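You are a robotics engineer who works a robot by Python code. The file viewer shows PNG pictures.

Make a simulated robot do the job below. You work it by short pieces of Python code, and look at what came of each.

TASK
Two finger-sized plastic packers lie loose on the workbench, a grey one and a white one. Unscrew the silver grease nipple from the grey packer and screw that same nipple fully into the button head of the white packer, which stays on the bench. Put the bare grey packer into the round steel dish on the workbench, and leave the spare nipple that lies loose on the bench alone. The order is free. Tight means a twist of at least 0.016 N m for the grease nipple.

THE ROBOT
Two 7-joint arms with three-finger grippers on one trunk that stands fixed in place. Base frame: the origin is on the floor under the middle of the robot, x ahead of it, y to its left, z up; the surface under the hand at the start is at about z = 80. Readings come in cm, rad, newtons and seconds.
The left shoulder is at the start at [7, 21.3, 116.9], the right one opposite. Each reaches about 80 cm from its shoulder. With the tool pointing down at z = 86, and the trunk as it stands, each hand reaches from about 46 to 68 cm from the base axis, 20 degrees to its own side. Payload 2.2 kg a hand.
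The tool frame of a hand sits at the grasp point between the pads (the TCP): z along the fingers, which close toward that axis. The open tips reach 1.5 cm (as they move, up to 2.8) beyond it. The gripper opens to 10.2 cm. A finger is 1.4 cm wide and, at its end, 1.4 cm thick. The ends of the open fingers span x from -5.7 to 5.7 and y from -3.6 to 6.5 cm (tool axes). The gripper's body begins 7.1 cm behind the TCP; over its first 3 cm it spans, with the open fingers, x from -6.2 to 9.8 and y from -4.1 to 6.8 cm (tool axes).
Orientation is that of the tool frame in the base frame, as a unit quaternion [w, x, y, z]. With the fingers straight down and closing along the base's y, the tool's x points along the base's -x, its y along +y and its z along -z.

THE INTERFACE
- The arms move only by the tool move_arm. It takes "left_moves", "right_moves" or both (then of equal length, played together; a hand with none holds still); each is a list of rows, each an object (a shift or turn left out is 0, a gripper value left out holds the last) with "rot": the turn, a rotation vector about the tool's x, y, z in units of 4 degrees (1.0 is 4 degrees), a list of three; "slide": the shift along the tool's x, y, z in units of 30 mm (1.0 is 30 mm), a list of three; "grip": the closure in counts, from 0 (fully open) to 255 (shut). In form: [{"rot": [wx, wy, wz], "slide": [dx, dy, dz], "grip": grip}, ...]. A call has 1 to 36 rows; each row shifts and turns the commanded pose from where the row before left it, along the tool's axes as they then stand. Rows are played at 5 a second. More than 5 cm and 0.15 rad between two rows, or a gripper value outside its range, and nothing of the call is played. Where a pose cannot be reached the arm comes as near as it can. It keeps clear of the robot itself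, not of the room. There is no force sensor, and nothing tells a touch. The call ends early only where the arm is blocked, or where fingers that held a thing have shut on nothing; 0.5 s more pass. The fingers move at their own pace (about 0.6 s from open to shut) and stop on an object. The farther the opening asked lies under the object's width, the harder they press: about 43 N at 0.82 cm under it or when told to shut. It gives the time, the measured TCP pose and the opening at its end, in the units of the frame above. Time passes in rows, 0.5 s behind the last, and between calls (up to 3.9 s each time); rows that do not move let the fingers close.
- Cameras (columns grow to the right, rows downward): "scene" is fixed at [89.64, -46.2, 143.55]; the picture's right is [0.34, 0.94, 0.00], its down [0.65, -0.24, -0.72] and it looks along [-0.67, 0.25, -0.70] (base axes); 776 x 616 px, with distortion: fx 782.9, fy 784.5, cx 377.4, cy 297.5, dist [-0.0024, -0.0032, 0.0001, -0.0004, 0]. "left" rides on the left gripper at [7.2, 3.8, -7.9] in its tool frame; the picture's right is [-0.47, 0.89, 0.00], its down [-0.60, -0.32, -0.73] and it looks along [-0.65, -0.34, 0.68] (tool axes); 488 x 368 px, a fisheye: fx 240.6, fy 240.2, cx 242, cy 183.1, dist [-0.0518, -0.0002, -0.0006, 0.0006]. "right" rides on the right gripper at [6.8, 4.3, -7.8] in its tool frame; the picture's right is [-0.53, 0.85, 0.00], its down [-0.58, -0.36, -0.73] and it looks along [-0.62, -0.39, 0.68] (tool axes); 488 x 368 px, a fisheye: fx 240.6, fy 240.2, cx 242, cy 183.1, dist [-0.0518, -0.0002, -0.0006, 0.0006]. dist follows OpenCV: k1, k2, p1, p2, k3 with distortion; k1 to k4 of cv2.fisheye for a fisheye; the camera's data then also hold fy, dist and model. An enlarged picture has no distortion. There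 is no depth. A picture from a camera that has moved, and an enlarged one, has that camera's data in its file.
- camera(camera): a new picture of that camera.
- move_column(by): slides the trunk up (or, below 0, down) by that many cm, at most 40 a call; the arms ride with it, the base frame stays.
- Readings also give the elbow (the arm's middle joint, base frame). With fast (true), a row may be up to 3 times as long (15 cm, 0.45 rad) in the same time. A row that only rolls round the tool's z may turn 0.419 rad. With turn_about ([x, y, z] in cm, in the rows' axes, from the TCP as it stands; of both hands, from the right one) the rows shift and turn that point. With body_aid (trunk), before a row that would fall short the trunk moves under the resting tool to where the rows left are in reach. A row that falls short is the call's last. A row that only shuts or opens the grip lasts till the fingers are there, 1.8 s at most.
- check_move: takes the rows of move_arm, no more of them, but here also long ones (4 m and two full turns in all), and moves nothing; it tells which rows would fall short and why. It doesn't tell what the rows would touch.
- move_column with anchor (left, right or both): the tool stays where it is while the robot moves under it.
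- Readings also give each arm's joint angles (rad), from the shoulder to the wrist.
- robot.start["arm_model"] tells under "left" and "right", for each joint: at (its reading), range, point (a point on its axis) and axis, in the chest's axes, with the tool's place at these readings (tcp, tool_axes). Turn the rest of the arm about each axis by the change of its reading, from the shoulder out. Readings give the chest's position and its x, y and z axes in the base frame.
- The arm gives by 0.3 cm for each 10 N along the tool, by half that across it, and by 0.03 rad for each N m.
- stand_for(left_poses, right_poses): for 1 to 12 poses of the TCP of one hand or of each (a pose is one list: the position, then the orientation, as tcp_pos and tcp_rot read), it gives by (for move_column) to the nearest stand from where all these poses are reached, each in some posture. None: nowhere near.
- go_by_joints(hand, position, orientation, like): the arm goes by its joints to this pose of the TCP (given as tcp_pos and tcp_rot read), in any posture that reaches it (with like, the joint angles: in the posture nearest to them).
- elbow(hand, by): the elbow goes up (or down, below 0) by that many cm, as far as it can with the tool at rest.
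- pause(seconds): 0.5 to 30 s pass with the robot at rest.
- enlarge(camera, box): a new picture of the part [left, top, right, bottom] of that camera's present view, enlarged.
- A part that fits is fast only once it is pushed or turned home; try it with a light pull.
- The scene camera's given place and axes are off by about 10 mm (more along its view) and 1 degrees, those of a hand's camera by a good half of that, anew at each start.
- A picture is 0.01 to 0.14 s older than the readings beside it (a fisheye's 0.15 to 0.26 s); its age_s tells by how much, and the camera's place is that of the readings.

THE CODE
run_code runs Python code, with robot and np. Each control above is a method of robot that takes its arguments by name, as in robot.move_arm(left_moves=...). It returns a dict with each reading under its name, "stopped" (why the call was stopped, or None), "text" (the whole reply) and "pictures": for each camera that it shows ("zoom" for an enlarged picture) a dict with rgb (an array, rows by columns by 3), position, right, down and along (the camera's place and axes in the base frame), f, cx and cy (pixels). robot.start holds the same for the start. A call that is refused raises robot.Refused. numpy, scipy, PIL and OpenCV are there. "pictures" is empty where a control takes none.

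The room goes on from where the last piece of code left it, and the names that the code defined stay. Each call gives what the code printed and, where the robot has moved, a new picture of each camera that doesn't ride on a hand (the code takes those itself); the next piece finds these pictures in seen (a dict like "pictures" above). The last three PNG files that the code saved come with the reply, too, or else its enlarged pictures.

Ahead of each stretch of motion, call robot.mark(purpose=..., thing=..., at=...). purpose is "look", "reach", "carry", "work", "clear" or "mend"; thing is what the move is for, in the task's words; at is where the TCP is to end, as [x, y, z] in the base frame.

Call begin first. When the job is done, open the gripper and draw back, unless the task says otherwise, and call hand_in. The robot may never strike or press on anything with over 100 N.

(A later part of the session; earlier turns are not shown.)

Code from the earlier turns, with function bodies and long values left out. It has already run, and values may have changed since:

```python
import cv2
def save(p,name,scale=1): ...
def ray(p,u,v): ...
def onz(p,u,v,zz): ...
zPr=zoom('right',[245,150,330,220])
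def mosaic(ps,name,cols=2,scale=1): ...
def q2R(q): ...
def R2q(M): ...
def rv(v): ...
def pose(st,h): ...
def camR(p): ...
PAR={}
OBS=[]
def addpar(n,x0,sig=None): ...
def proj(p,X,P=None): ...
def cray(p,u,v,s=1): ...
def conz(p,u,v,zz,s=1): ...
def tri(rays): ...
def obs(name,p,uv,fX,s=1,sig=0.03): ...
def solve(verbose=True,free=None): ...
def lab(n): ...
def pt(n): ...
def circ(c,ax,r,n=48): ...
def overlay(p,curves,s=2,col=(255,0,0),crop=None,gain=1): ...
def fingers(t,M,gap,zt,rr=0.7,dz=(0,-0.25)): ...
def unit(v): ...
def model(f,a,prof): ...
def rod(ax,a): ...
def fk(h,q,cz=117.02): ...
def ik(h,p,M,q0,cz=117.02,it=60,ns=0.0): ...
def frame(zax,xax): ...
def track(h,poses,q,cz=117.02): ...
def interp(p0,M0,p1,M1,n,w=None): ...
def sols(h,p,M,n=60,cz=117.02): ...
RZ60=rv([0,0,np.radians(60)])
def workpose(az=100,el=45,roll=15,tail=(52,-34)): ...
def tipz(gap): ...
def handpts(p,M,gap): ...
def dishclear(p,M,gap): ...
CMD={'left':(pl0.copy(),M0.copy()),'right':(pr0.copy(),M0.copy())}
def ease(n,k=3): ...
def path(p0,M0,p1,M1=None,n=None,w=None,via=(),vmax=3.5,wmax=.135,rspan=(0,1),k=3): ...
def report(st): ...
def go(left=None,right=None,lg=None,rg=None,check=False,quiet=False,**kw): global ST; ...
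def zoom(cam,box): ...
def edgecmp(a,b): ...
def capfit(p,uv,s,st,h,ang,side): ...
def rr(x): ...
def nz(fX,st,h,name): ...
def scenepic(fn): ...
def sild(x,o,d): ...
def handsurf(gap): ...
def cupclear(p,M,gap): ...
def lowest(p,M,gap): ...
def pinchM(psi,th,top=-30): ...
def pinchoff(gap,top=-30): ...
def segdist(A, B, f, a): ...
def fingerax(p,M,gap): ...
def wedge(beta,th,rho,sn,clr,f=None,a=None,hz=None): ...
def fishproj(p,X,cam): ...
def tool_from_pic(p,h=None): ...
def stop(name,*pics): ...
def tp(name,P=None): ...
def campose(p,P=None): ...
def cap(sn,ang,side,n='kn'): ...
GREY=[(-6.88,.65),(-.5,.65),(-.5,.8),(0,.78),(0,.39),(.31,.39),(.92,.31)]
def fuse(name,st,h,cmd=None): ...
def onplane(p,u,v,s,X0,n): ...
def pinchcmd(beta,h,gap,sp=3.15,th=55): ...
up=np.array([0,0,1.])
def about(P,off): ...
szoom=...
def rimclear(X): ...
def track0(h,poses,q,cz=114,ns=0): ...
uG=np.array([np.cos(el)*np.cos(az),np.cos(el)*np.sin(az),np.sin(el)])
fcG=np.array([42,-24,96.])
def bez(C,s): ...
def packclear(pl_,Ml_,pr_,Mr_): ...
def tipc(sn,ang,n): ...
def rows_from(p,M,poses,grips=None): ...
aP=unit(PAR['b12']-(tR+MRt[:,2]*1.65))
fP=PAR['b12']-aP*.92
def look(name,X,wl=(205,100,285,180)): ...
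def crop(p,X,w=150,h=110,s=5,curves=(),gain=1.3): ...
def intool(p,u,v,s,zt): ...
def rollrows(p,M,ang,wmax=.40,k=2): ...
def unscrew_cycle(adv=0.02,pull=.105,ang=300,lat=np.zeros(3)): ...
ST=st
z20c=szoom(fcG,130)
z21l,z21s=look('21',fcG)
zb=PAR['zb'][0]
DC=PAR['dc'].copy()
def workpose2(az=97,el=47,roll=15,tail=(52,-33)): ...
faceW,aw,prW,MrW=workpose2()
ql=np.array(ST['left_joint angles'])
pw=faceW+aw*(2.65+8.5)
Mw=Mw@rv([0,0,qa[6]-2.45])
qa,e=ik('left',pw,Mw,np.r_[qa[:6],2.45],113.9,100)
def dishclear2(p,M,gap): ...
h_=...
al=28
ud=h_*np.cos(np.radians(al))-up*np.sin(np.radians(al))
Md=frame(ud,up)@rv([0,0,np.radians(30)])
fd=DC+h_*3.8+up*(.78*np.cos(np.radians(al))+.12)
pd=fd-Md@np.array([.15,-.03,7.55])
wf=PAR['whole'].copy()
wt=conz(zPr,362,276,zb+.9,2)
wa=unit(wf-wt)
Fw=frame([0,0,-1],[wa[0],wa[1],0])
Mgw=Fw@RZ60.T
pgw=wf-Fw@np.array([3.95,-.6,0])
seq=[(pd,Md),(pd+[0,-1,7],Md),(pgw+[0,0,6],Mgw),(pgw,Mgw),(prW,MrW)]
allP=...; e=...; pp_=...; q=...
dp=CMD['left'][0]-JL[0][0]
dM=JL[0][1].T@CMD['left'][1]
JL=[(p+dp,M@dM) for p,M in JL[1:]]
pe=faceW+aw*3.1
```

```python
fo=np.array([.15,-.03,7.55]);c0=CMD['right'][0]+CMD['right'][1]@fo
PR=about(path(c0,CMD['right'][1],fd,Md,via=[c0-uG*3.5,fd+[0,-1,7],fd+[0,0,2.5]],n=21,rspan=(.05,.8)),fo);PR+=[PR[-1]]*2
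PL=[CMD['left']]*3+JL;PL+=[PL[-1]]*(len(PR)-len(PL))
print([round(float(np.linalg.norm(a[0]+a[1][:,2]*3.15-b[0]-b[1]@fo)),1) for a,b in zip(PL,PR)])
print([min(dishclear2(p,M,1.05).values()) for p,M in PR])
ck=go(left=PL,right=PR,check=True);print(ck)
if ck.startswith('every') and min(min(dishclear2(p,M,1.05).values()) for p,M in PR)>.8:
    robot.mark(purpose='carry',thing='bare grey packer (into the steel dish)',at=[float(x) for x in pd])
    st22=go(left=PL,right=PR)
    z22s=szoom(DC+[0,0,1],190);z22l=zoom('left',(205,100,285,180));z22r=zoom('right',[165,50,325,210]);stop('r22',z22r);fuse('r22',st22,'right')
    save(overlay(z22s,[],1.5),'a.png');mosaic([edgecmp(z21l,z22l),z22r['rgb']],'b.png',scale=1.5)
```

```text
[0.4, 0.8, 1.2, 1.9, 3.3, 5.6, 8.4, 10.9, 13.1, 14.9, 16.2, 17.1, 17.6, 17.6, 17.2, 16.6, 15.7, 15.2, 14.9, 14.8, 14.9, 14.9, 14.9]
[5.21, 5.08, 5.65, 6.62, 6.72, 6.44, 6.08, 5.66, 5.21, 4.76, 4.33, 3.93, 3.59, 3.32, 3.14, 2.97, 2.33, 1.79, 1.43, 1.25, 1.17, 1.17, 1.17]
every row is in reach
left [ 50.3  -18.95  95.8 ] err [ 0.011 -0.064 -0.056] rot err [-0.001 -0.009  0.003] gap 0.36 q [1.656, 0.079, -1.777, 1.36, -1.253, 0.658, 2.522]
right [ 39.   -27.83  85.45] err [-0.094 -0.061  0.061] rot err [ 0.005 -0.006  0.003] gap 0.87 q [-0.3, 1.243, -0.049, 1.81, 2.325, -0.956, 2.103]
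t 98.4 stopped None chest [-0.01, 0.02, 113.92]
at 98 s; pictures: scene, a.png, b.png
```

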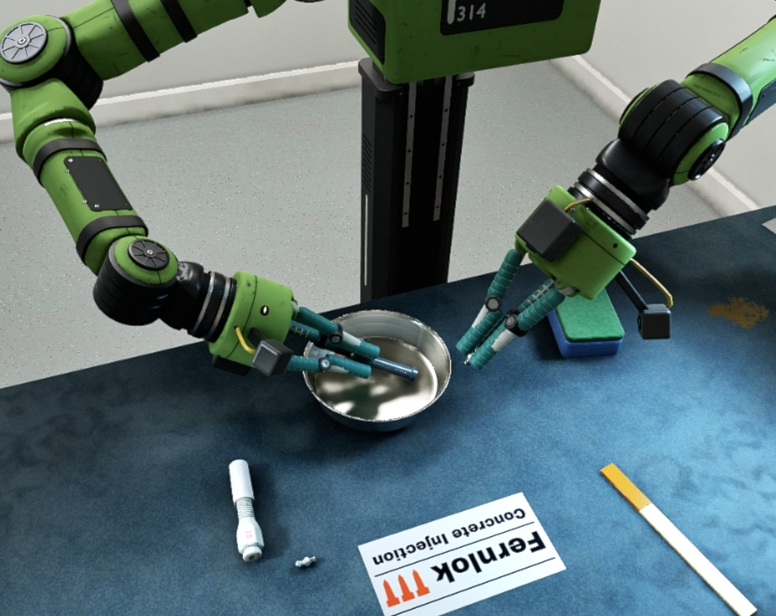

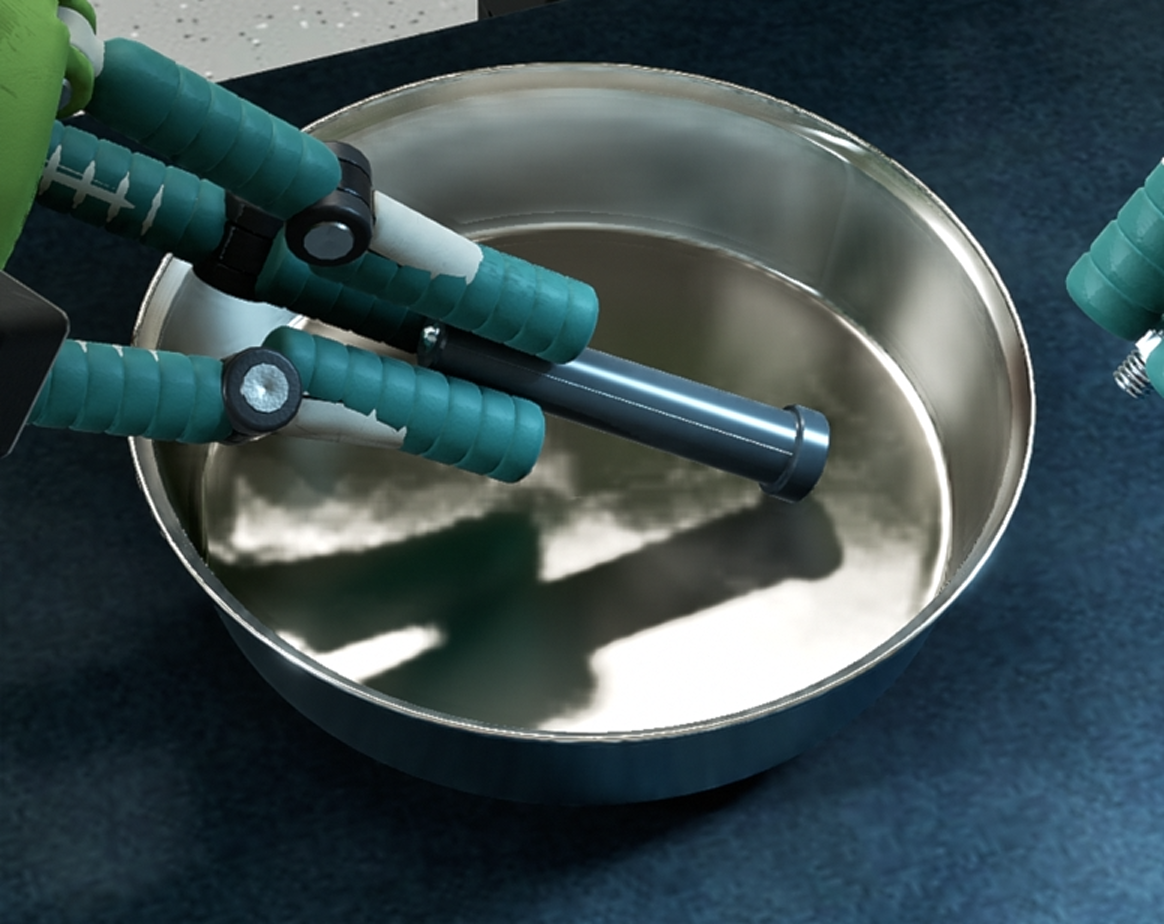

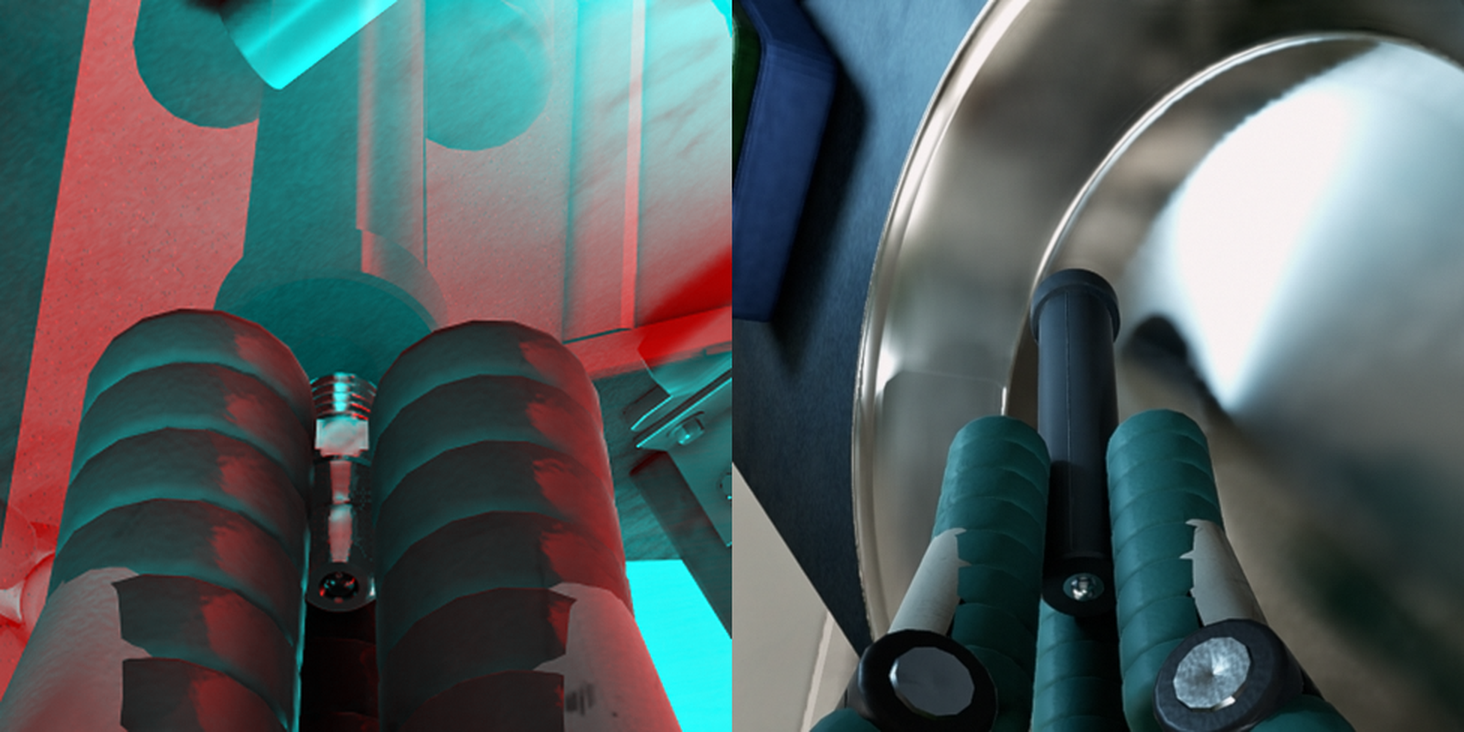

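```python
p,M=CMD['right'];p1=p-[0,0,.15]
pgw=wf-Fw@np.array([4.05,-.65,0]);pgw[2]=zb+2.78
tip0=np.array([0,0,2.8]);c0=p1+M@tip0;c1=pgw+[0,0,2.6]+Mgw@tip0
PR2=about(path(c0,M,c1,Mgw,via=[c0+[1,-1,6],c1+[-1,2,7]],n=17,rspan=(.0,.85)),tip0);PR2+=[PR2[-1]]
G2=np.interp(np.arange(18),[0,4,12,17],[195,195,125,125])
print([min(dishclear2(p_,M_,.04*(255-g)).values()) for (p_,M_),g in zip(PR2,G2)])
HL=CMD['left'][0]+np.vstack(list(handsurf(.6).values()))[::3]@CMD['left'][1].T
from scipy.spatial import cKDTree
def handhand(pl_,Ml_,gl,pr_,Mr_,gr):
    A=pl_+np.vstack(list(handsurf(gl).values()))@Ml_.T;B=pr_+np.vstack(list(handsurf(gr).values()))@Mr_.T;return round(float(cKDTree(A).query(B)[0].min()),2)
print(min(handhand(*CMD['left'],.6,p_,M_,5) for p_,M_ in PR2))
ck=go(right=[(p1,M)]+PR2+[(pgw,Mgw)]+interp(pgw,Mgw,prW,MrW,8),check=True);print(ck)
if ck.startswith('every'):
    robot.mark(purpose='clear',thing='bare grey packer (in the steel dish)',at=[float(x) for x in p1])
    st23=go(right=[(p1,M)]*5,rg=[None,None,214,195,None])
    z23s=szoom(DC+[0,0,1],190);save(overlay(z23s,[],1),'a.png')
```

```text
[0.91, 1.44, 2.34, 3.15, 2.64, 2.65, 2.96, 3.5, 4.38, 5.45, 5.94, 6.5, 5.87, 4.88, 3.93, 3.24, 2.87, 2.87]
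8.86
every row is in reach
left [ 50.31 -18.95  95.82] err [ 0.021 -0.064 -0.036] rot err [ 0.002 -0.009  0.002] gap 0.36 q [1.658, 0.079, -1.778, 1.363, -1.253, 0.658, 2.524]
right [ 39.11 -27.82  85.18] err [ 0.016 -0.051 -0.059] rot err [0.005 0.003 0.003] gap 2.2 q [-0.291, 1.239, -0.063, 1.806, 2.32, -0.956, 2.11]
t 99.6 stopped None chest [0.04, 0.02, 113.91]
at 100 s; pictures: scene, a.png
```

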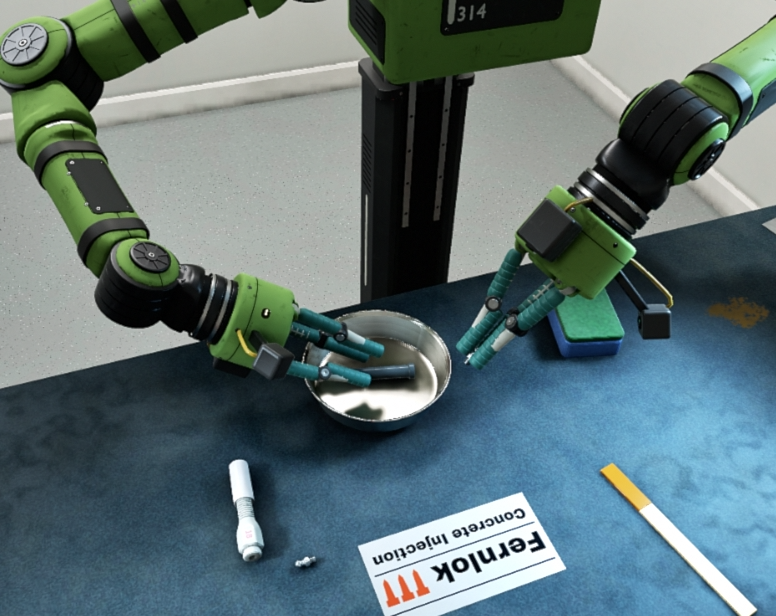

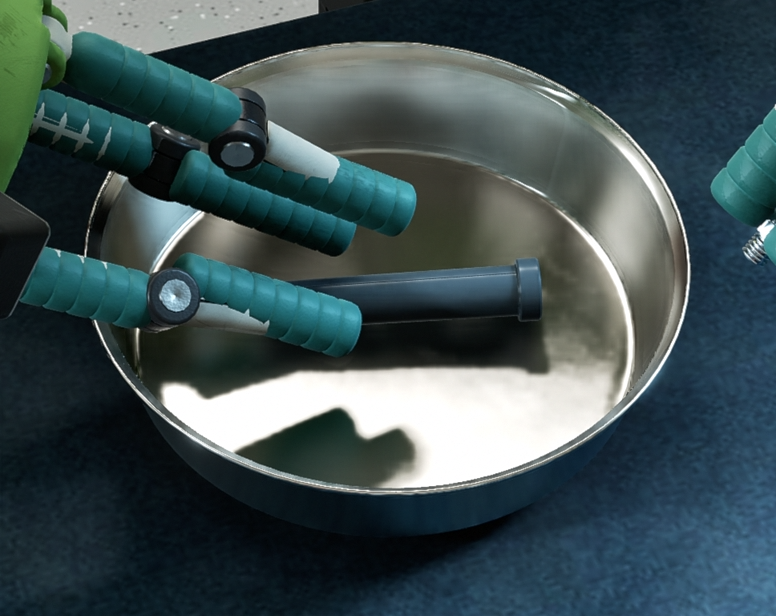

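```python
robot.mark(purpose='reach',thing='white packer',at=[float(x) for x in pgw])
st24=go(right=PR2,rg=G2)
z24r=zoom('right',[165,25,335,205]);stop('r24',z24r);fuse('r24',st24,'right');z24s=szoom(wf-wa*4+[0,0,2],170)
WHITE=[(-9.8,.88),(-5.5,.9),(-5.5,.7),(-3.55,.7),(-2.4,1.08),(-.85,1.08),(-.42,.8),(-.08,.8),(0,.72),(0,.32)]
cv=model(wf,wa,WHITE)+fingers(*tp('r24'),5.2,2.67,dz=(-.2,))
save(overlay(z24r,cv,3),'a.png');save(overlay(z24s,cv,2),'b.png')
```

```text
left [ 50.3  -18.95  95.82] err [ 0.011 -0.064 -0.036] rot err [ 0.002 -0.009  0.002] gap 0.36 q [1.658, 0.079, -1.778, 1.363, -1.253, 0.658, 2.524]
right [ 50.87 -41.83  85.62] err [0.05  0.059 0.099] rot err [-0.     0.004 -0.003] gap 5.01 q [0.899, 0.949, -0.726, 1.34, 1.143, -1.733, 2.389]
t 103.6 stopped None chest [0.03, 0.02, 113.91]
at 104 s; pictures: scene, a.png, b.png
```

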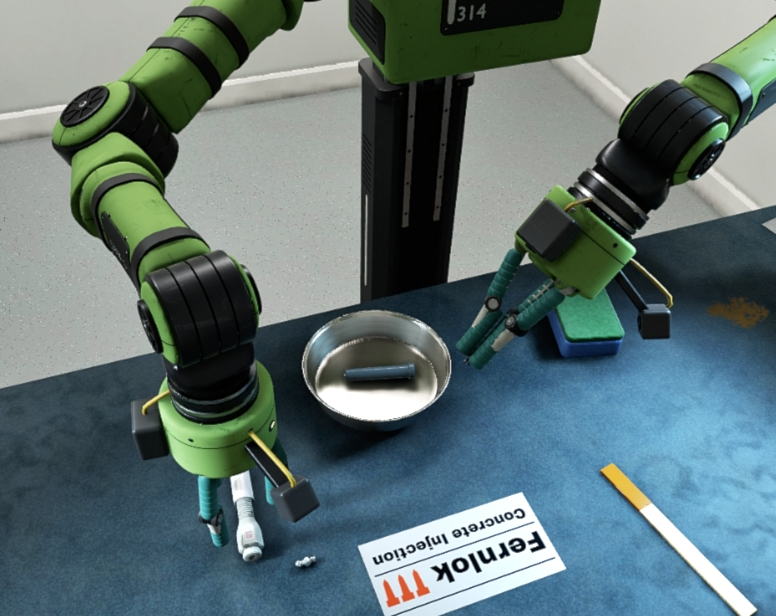

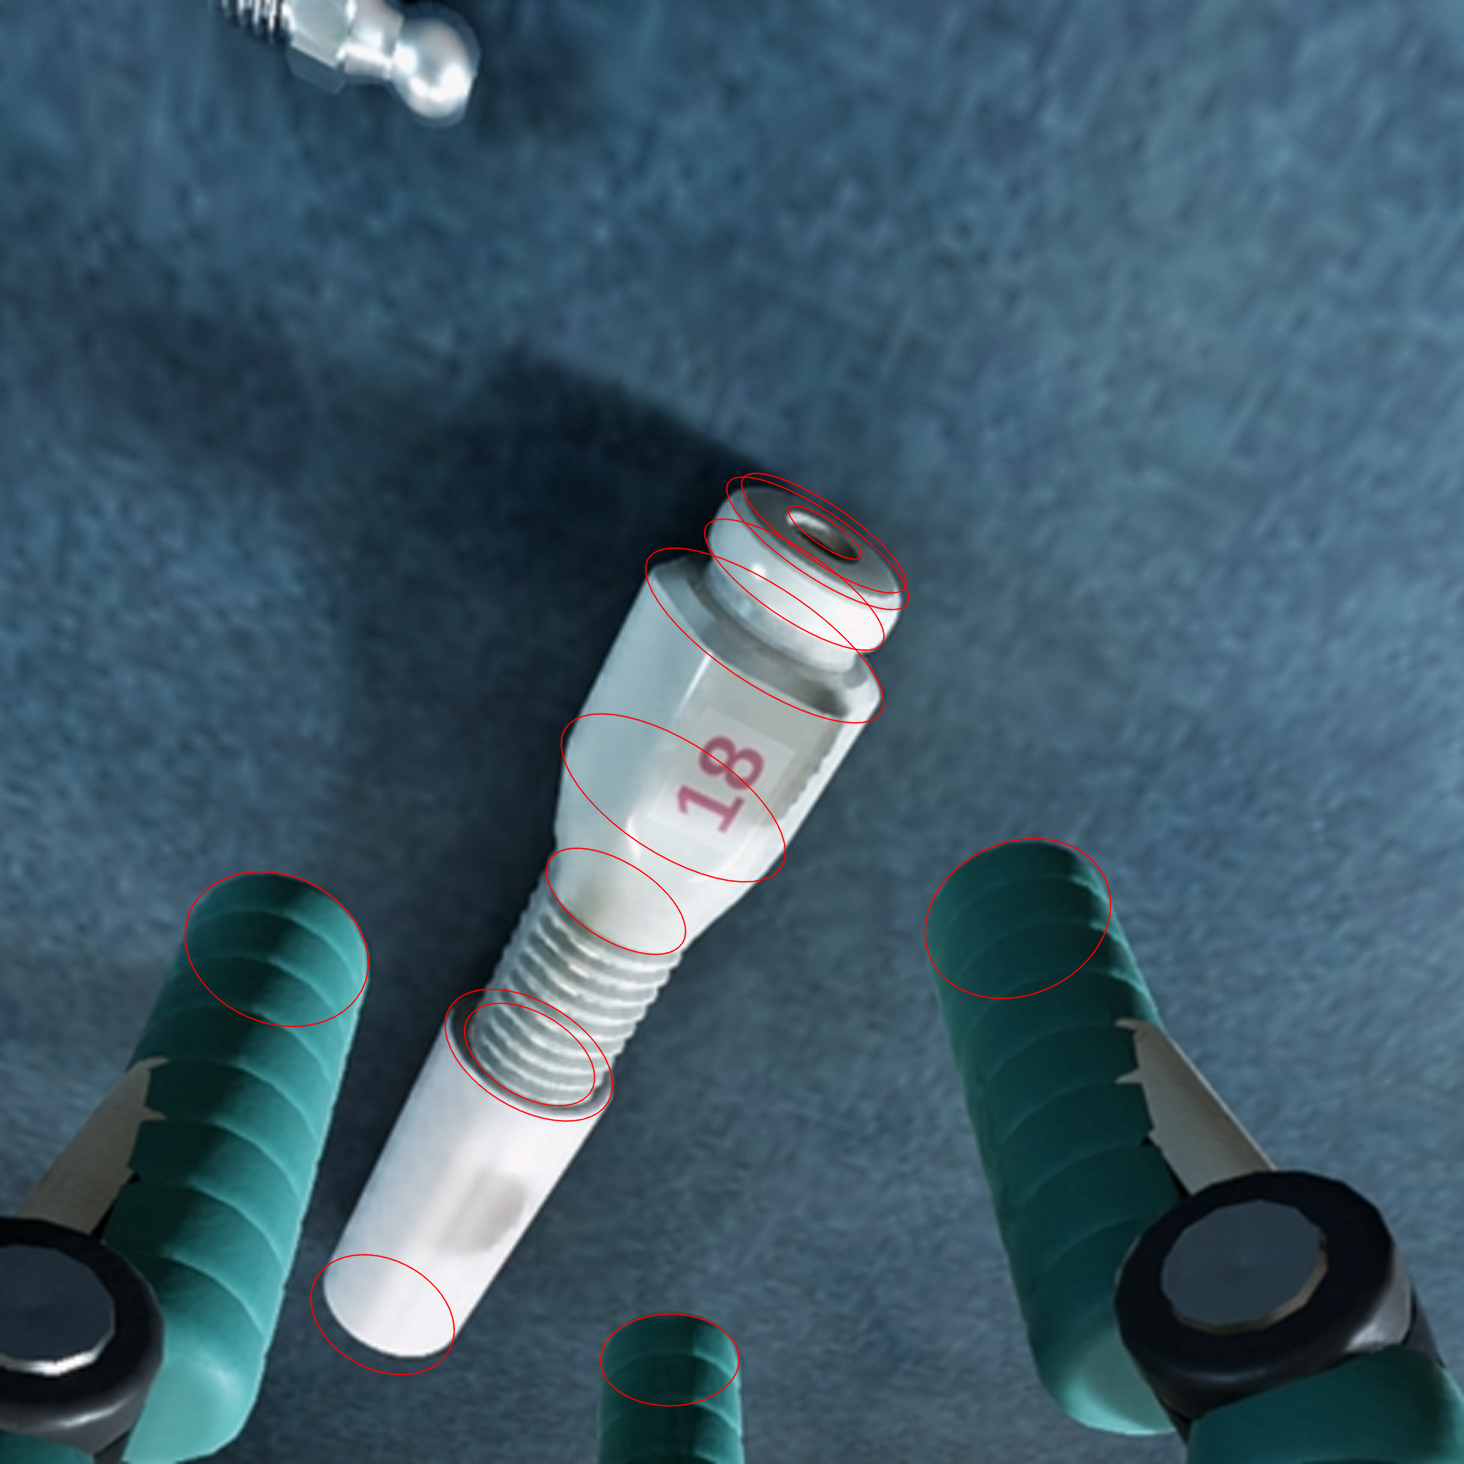

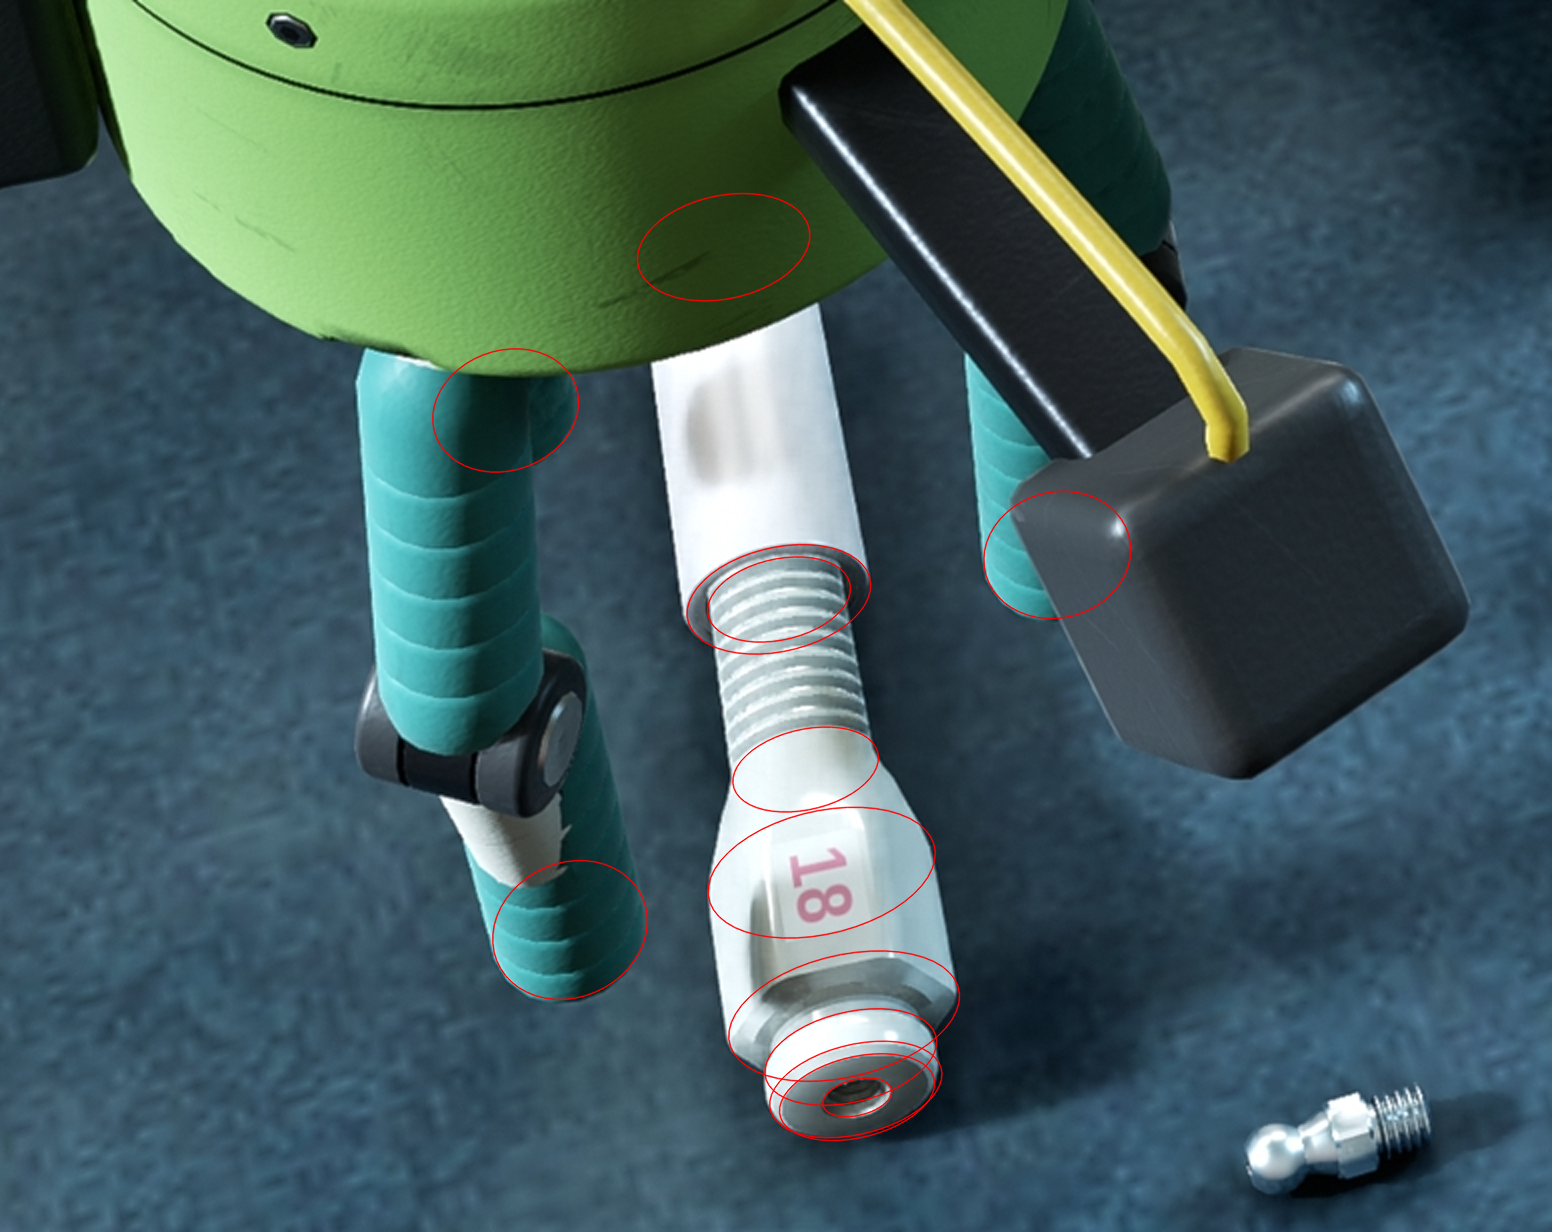

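```python
WHITE[0]=(-9.68,.85)
tg=pgw.copy();tg[2]=zb+2.79
P=path(*CMD['right'],tg,Mgw,n=6);P+=[P[-1]]*5
st25=go(right=P,rg=[None]*5+[145,165,180,199,None,None])
z25r=zoom('right',[165,25,335,205]);stop('r25',z25r);fuse('r25',st25,'right');z25s=szoom(wf-wa*4+[0,0,2],170)
cv=model(wf,wa,WHITE)+fingers(*tp('r25'),st25['right_finger_gap']+.18,2.74,dz=(-.2,))
save(overlay(z25r,cv,2),'a.png');save(overlay(z25s,cv,2,crop=[200,150,600,616]),'b.png')
```

```text
left [ 50.3  -18.95  95.82] err [ 0.011 -0.064 -0.036] rot err [ 0.002 -0.009  0.002] gap 0.36 q [1.658, 0.079, -1.778, 1.363, -1.253, 0.658, 2.524]
right [ 50.71 -41.87  82.87] err [-0.11   0.019 -0.061] rot err [-0.     0.004 -0.003] gap 2.44 q [0.852, 0.935, -0.733, 1.316, 1.124, -1.676, 2.377]
t 106.6 stopped None chest [0.03, 0.02, 113.91]
at 107 s; pictures: scene, a.png, b.png
```

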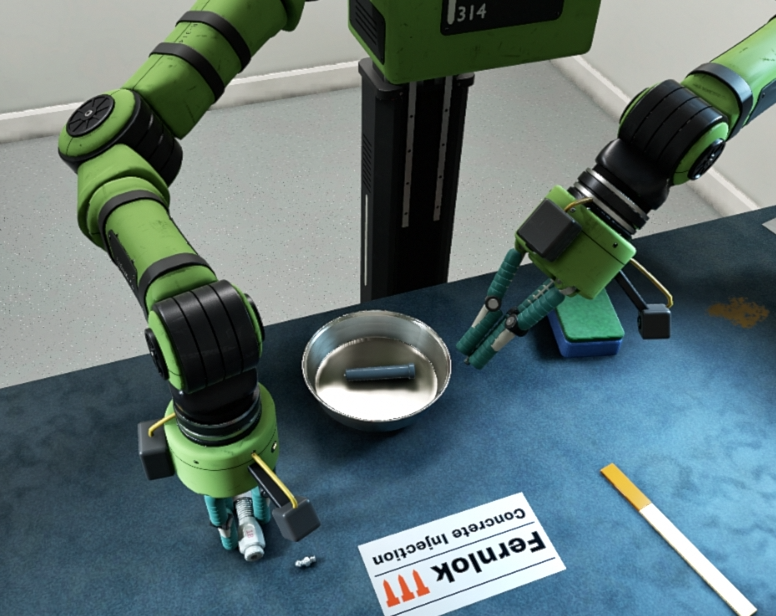

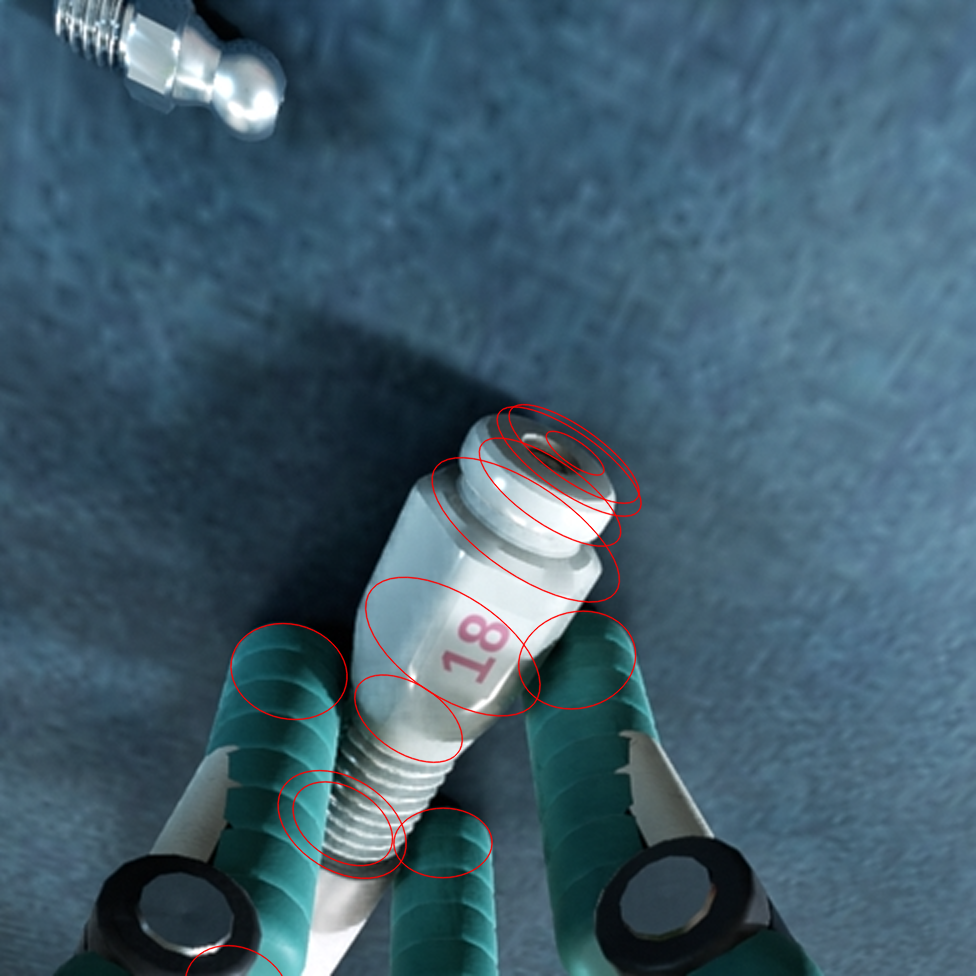

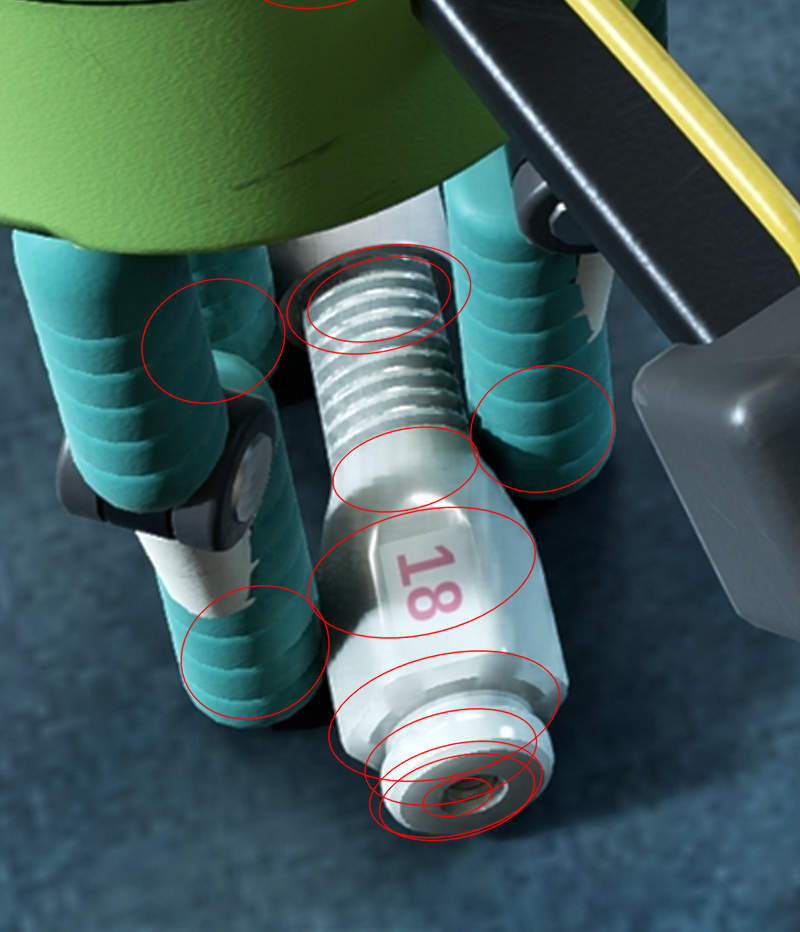

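```python
addpar('kn25',[2.74,-2.25],[.05,.05])
obs('sp',z25r,(247,95),pt('spball'),2,.02);obs('sp',z24r,(435,66),pt('spball'),3,.02);obs('wh',z24r,(823,535),pt('whole'),3,.02);obs('e8',z24r,(732,765),pt('e8'),3,.03)
obs('k25',z25s,(654,777),cap('r25',90,-1,'kn25'),2,.03);obs('k25',z25r,(186,910),cap('r25',-30,1,'kn25'),2,.02);obs('k25',z25r,(666,896),cap('r25',90,-1,'kn25'),2,.02)
addpar('wh25',wf);obs('wh25',z25r,(550,453),pt('wh25'),2,.015);obs('wh25',z25s,(874,1094),pt('wh25'),2,.015)
OBS.append(('whz',lambda P: np.array([(P['wh25'][2]-P['whole'][2])/.04]),.04))
solve(False);zb=PAR['zb'][0];print({k:PAR[k] for k in ['zb','whole','wh25','spball','r24','r25','right','scene']});print([(n,(f(PAR)*s).round(3)) for n,f,s in OBS if np.abs(f(PAR)).max()>2])
t25,M25=tp('r25');wf25=PAR['wh25'];sl=conz(z25s,776,601,zb+.92,2);wa25=unit(wf25-sl);wa25[2]=.008;wa25=unit(wa25)
holeR=(wf25-t25)@M25;axR=wa25@M25;print(holeR@RZ60,axR@RZ60,wa25,t25-CMD['right'][0]);GRASP=CMD['right']
tailR=holeR-axR*9.68
eW=t25-CMD['right'][0];p0,M0w=CMD['right'];tail0=p0+M0w@tailR;a0=M0w@axR;az0=np.arctan2(a0[1],a0[0]);print(tail0,zb)
def wpose(s_el,s_az,skim=0):
    el=np.radians(47)*s_el;az=az0+(np.radians(97)-az0)*s_az
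    Q=rv(up*(az-az0))@rv(-unit(np.cross(up,a0))*el)@rv(-a0*np.radians(15)*s_az);M=Q@M0w
    c=tail0+(np.array([52,-33,tail0[2]])-tail0)*s_az;c[2]=tail0[2]-.87*(1-np.cos(el))+skim
    return c-M@tailR,M
N=22;se=np.r_[ease(14,3),np.ones(N-14)];sa=np.r_[np.zeros(3),ease(N-3,4)]
PW=[wpose(a,b,.04+.06*np.sin(np.pi*b)) for a,b in zip(se,sa)];PW+=[PW[-1]]*2
sp=PAR['spball']+[0,.6,0]
def spclear(p,M):
    X=np.vstack([p+v@M.T for v in handsurf(2.6).values()]);d1=np.linalg.norm(X-sp,axis=1).min()-1
    A=p+(tailR+np.outer(np.linspace(0,11,30),axR))@M.T;return round(float(min(d1,np.linalg.norm(A-sp,axis=1).min()-2.1)),1)
print([spclear(*a) for a in PW]);print([min(dishclear2(*a,2.6).values()) for a in PW]);print(min(handhand(*CMD['left'],.6,*a,2.6) for a in PW))
print(go(right=PW,check=True),max(np.linalg.norm(r['rot']) for r in rows_from(*CMD['right'],PW))*4)
```

```text
{'zb': array([80.135]), 'whole': array([ 54.877, -41.622,  81.104]), 'wh25': array([ 54.879, -41.471,  81.097]), 'spball': array([ 56.375, -38.089,  80.475]), 'r24': array([ 0.01 ,  0.035,  0.014,  0.   , -0.   ,  0.   ]), 'r25': array([ 0.082, -0.023,  0.015, -0.   , -0.   , -0.   ]), 'right': array([ 0.067, -0.214,  0.018,  0.002, -0.003,  0.007]), 'scene': array([ 1.534, -0.048,  0.965,  0.016,  0.015, -0.015])}
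[('kr1right', array([-0.004,  0.037])), ('kr1right', array([ 0.043, -0.08 ])), ('kr1right', array([-0.03, -0.09])), ('kl12', array([ 0.096, -0.071]))]
[ 4.    -0.841  1.844] [ 0.999 -0.036 -0.011] [ 0.998 -0.064  0.008] [-0.    -0.016  0.022]
[ 45.221 -40.853  80.983] 80.13458920859662
[2.0, 2.1, 2.4, 2.4, 2.4, 2.5, 2.7, 3.1, 3.7, 4.0, 4.1, 4.0, 4.0, 4.1, 4.4, 4.5, 4.3, 4.2, 4.2, 4.2, 4.2, 4.2, 4.2, 4.2]
[0.31, 0.43, 0.6, 0.84, 1.09, 1.33, 1.58, 1.82, 2.05, 2.26, 2.46, 2.6, 2.69, 2.74, 2.75, 2.76, 2.77, 2.78, 2.78, 2.79, 2.77, 2.73, 2.73, 2.73]
7.98
every row is in reach 7.627267069376375
at 107 s; pictures: scene
```

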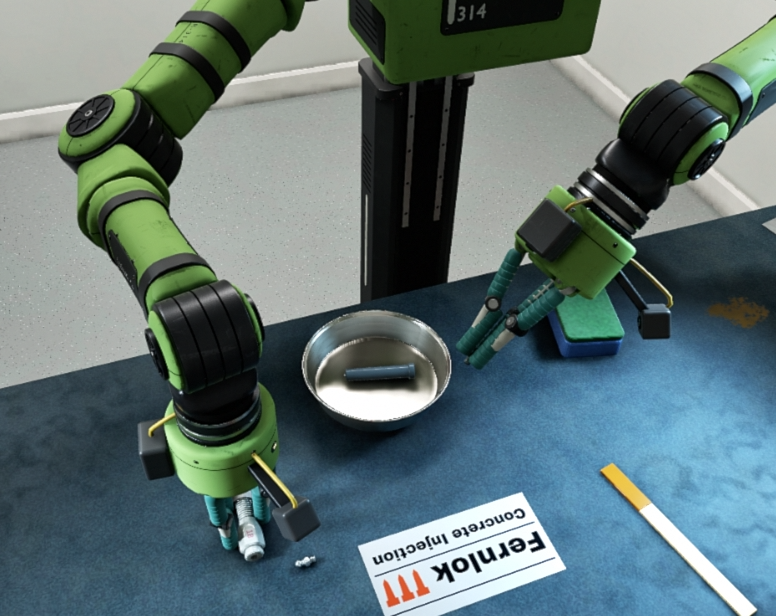

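```python
print([o[0].round(2).tolist() for o in track0('right',PW,np.array(ST['right_joint angles']))[3::5]])
robot.mark(purpose='carry',thing='white packer (head tipped up, tail on the bench)',at=[float(x) for x in PW[-1][0]])
st26=go(right=PW)
z26r=zoom('right',[165,25,335,205]);stop('r26',z26r);fuse('r26',st26,'right');z26l=zoom('left',[165,25,325,195]);stop('l26',z26l);fuse('l26',st26,'left')
t,M=tp('r26');fW=t+M@holeR;aW=M@axR;z26s=szoom(fW,290)
cv=model(fW,aW,WHITE)
mosaic([cv2.resize(edgecmp(z25r,z26r),None,fx=2,fy=2),overlay(z26l,cv,2)],'a.png');save(overlay(z26s,cv,2),'b.png')
```

```text
[[0.71, 1.07, -0.66, 1.56, 1.13, -1.49, 2.46], [0.43, 1.29, -0.58, 1.85, 1.19, -0.96, 2.2], [0.32, 1.29, -0.51, 1.69, 1.84, -0.75, 1.19], [0.59, 1.03, -0.55, 1.37, 1.91, -1.26, 0.65], [0.67, 0.97, -0.58, 1.27, 1.9, -1.38, 0.53]]
left [ 50.29 -18.96  95.82] err [ 0.001 -0.074 -0.036] rot err [ 0.002 -0.009  0.002] gap 0.36 q [1.658, 0.079, -1.778, 1.363, -1.253, 0.658, 2.524]
right [ 51.92 -30.56  86.25] err [ 0.024  0.091 -0.036] rot err [-0.006 -0.001 -0.004] gap 2.39 q [0.665, 0.97, -0.578, 1.283, 1.897, -1.372, 0.543]
t 111.5 stopped None chest [0.03, 0.02, 113.94]
at 112 s; pictures: scene, a.png, b.png
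```

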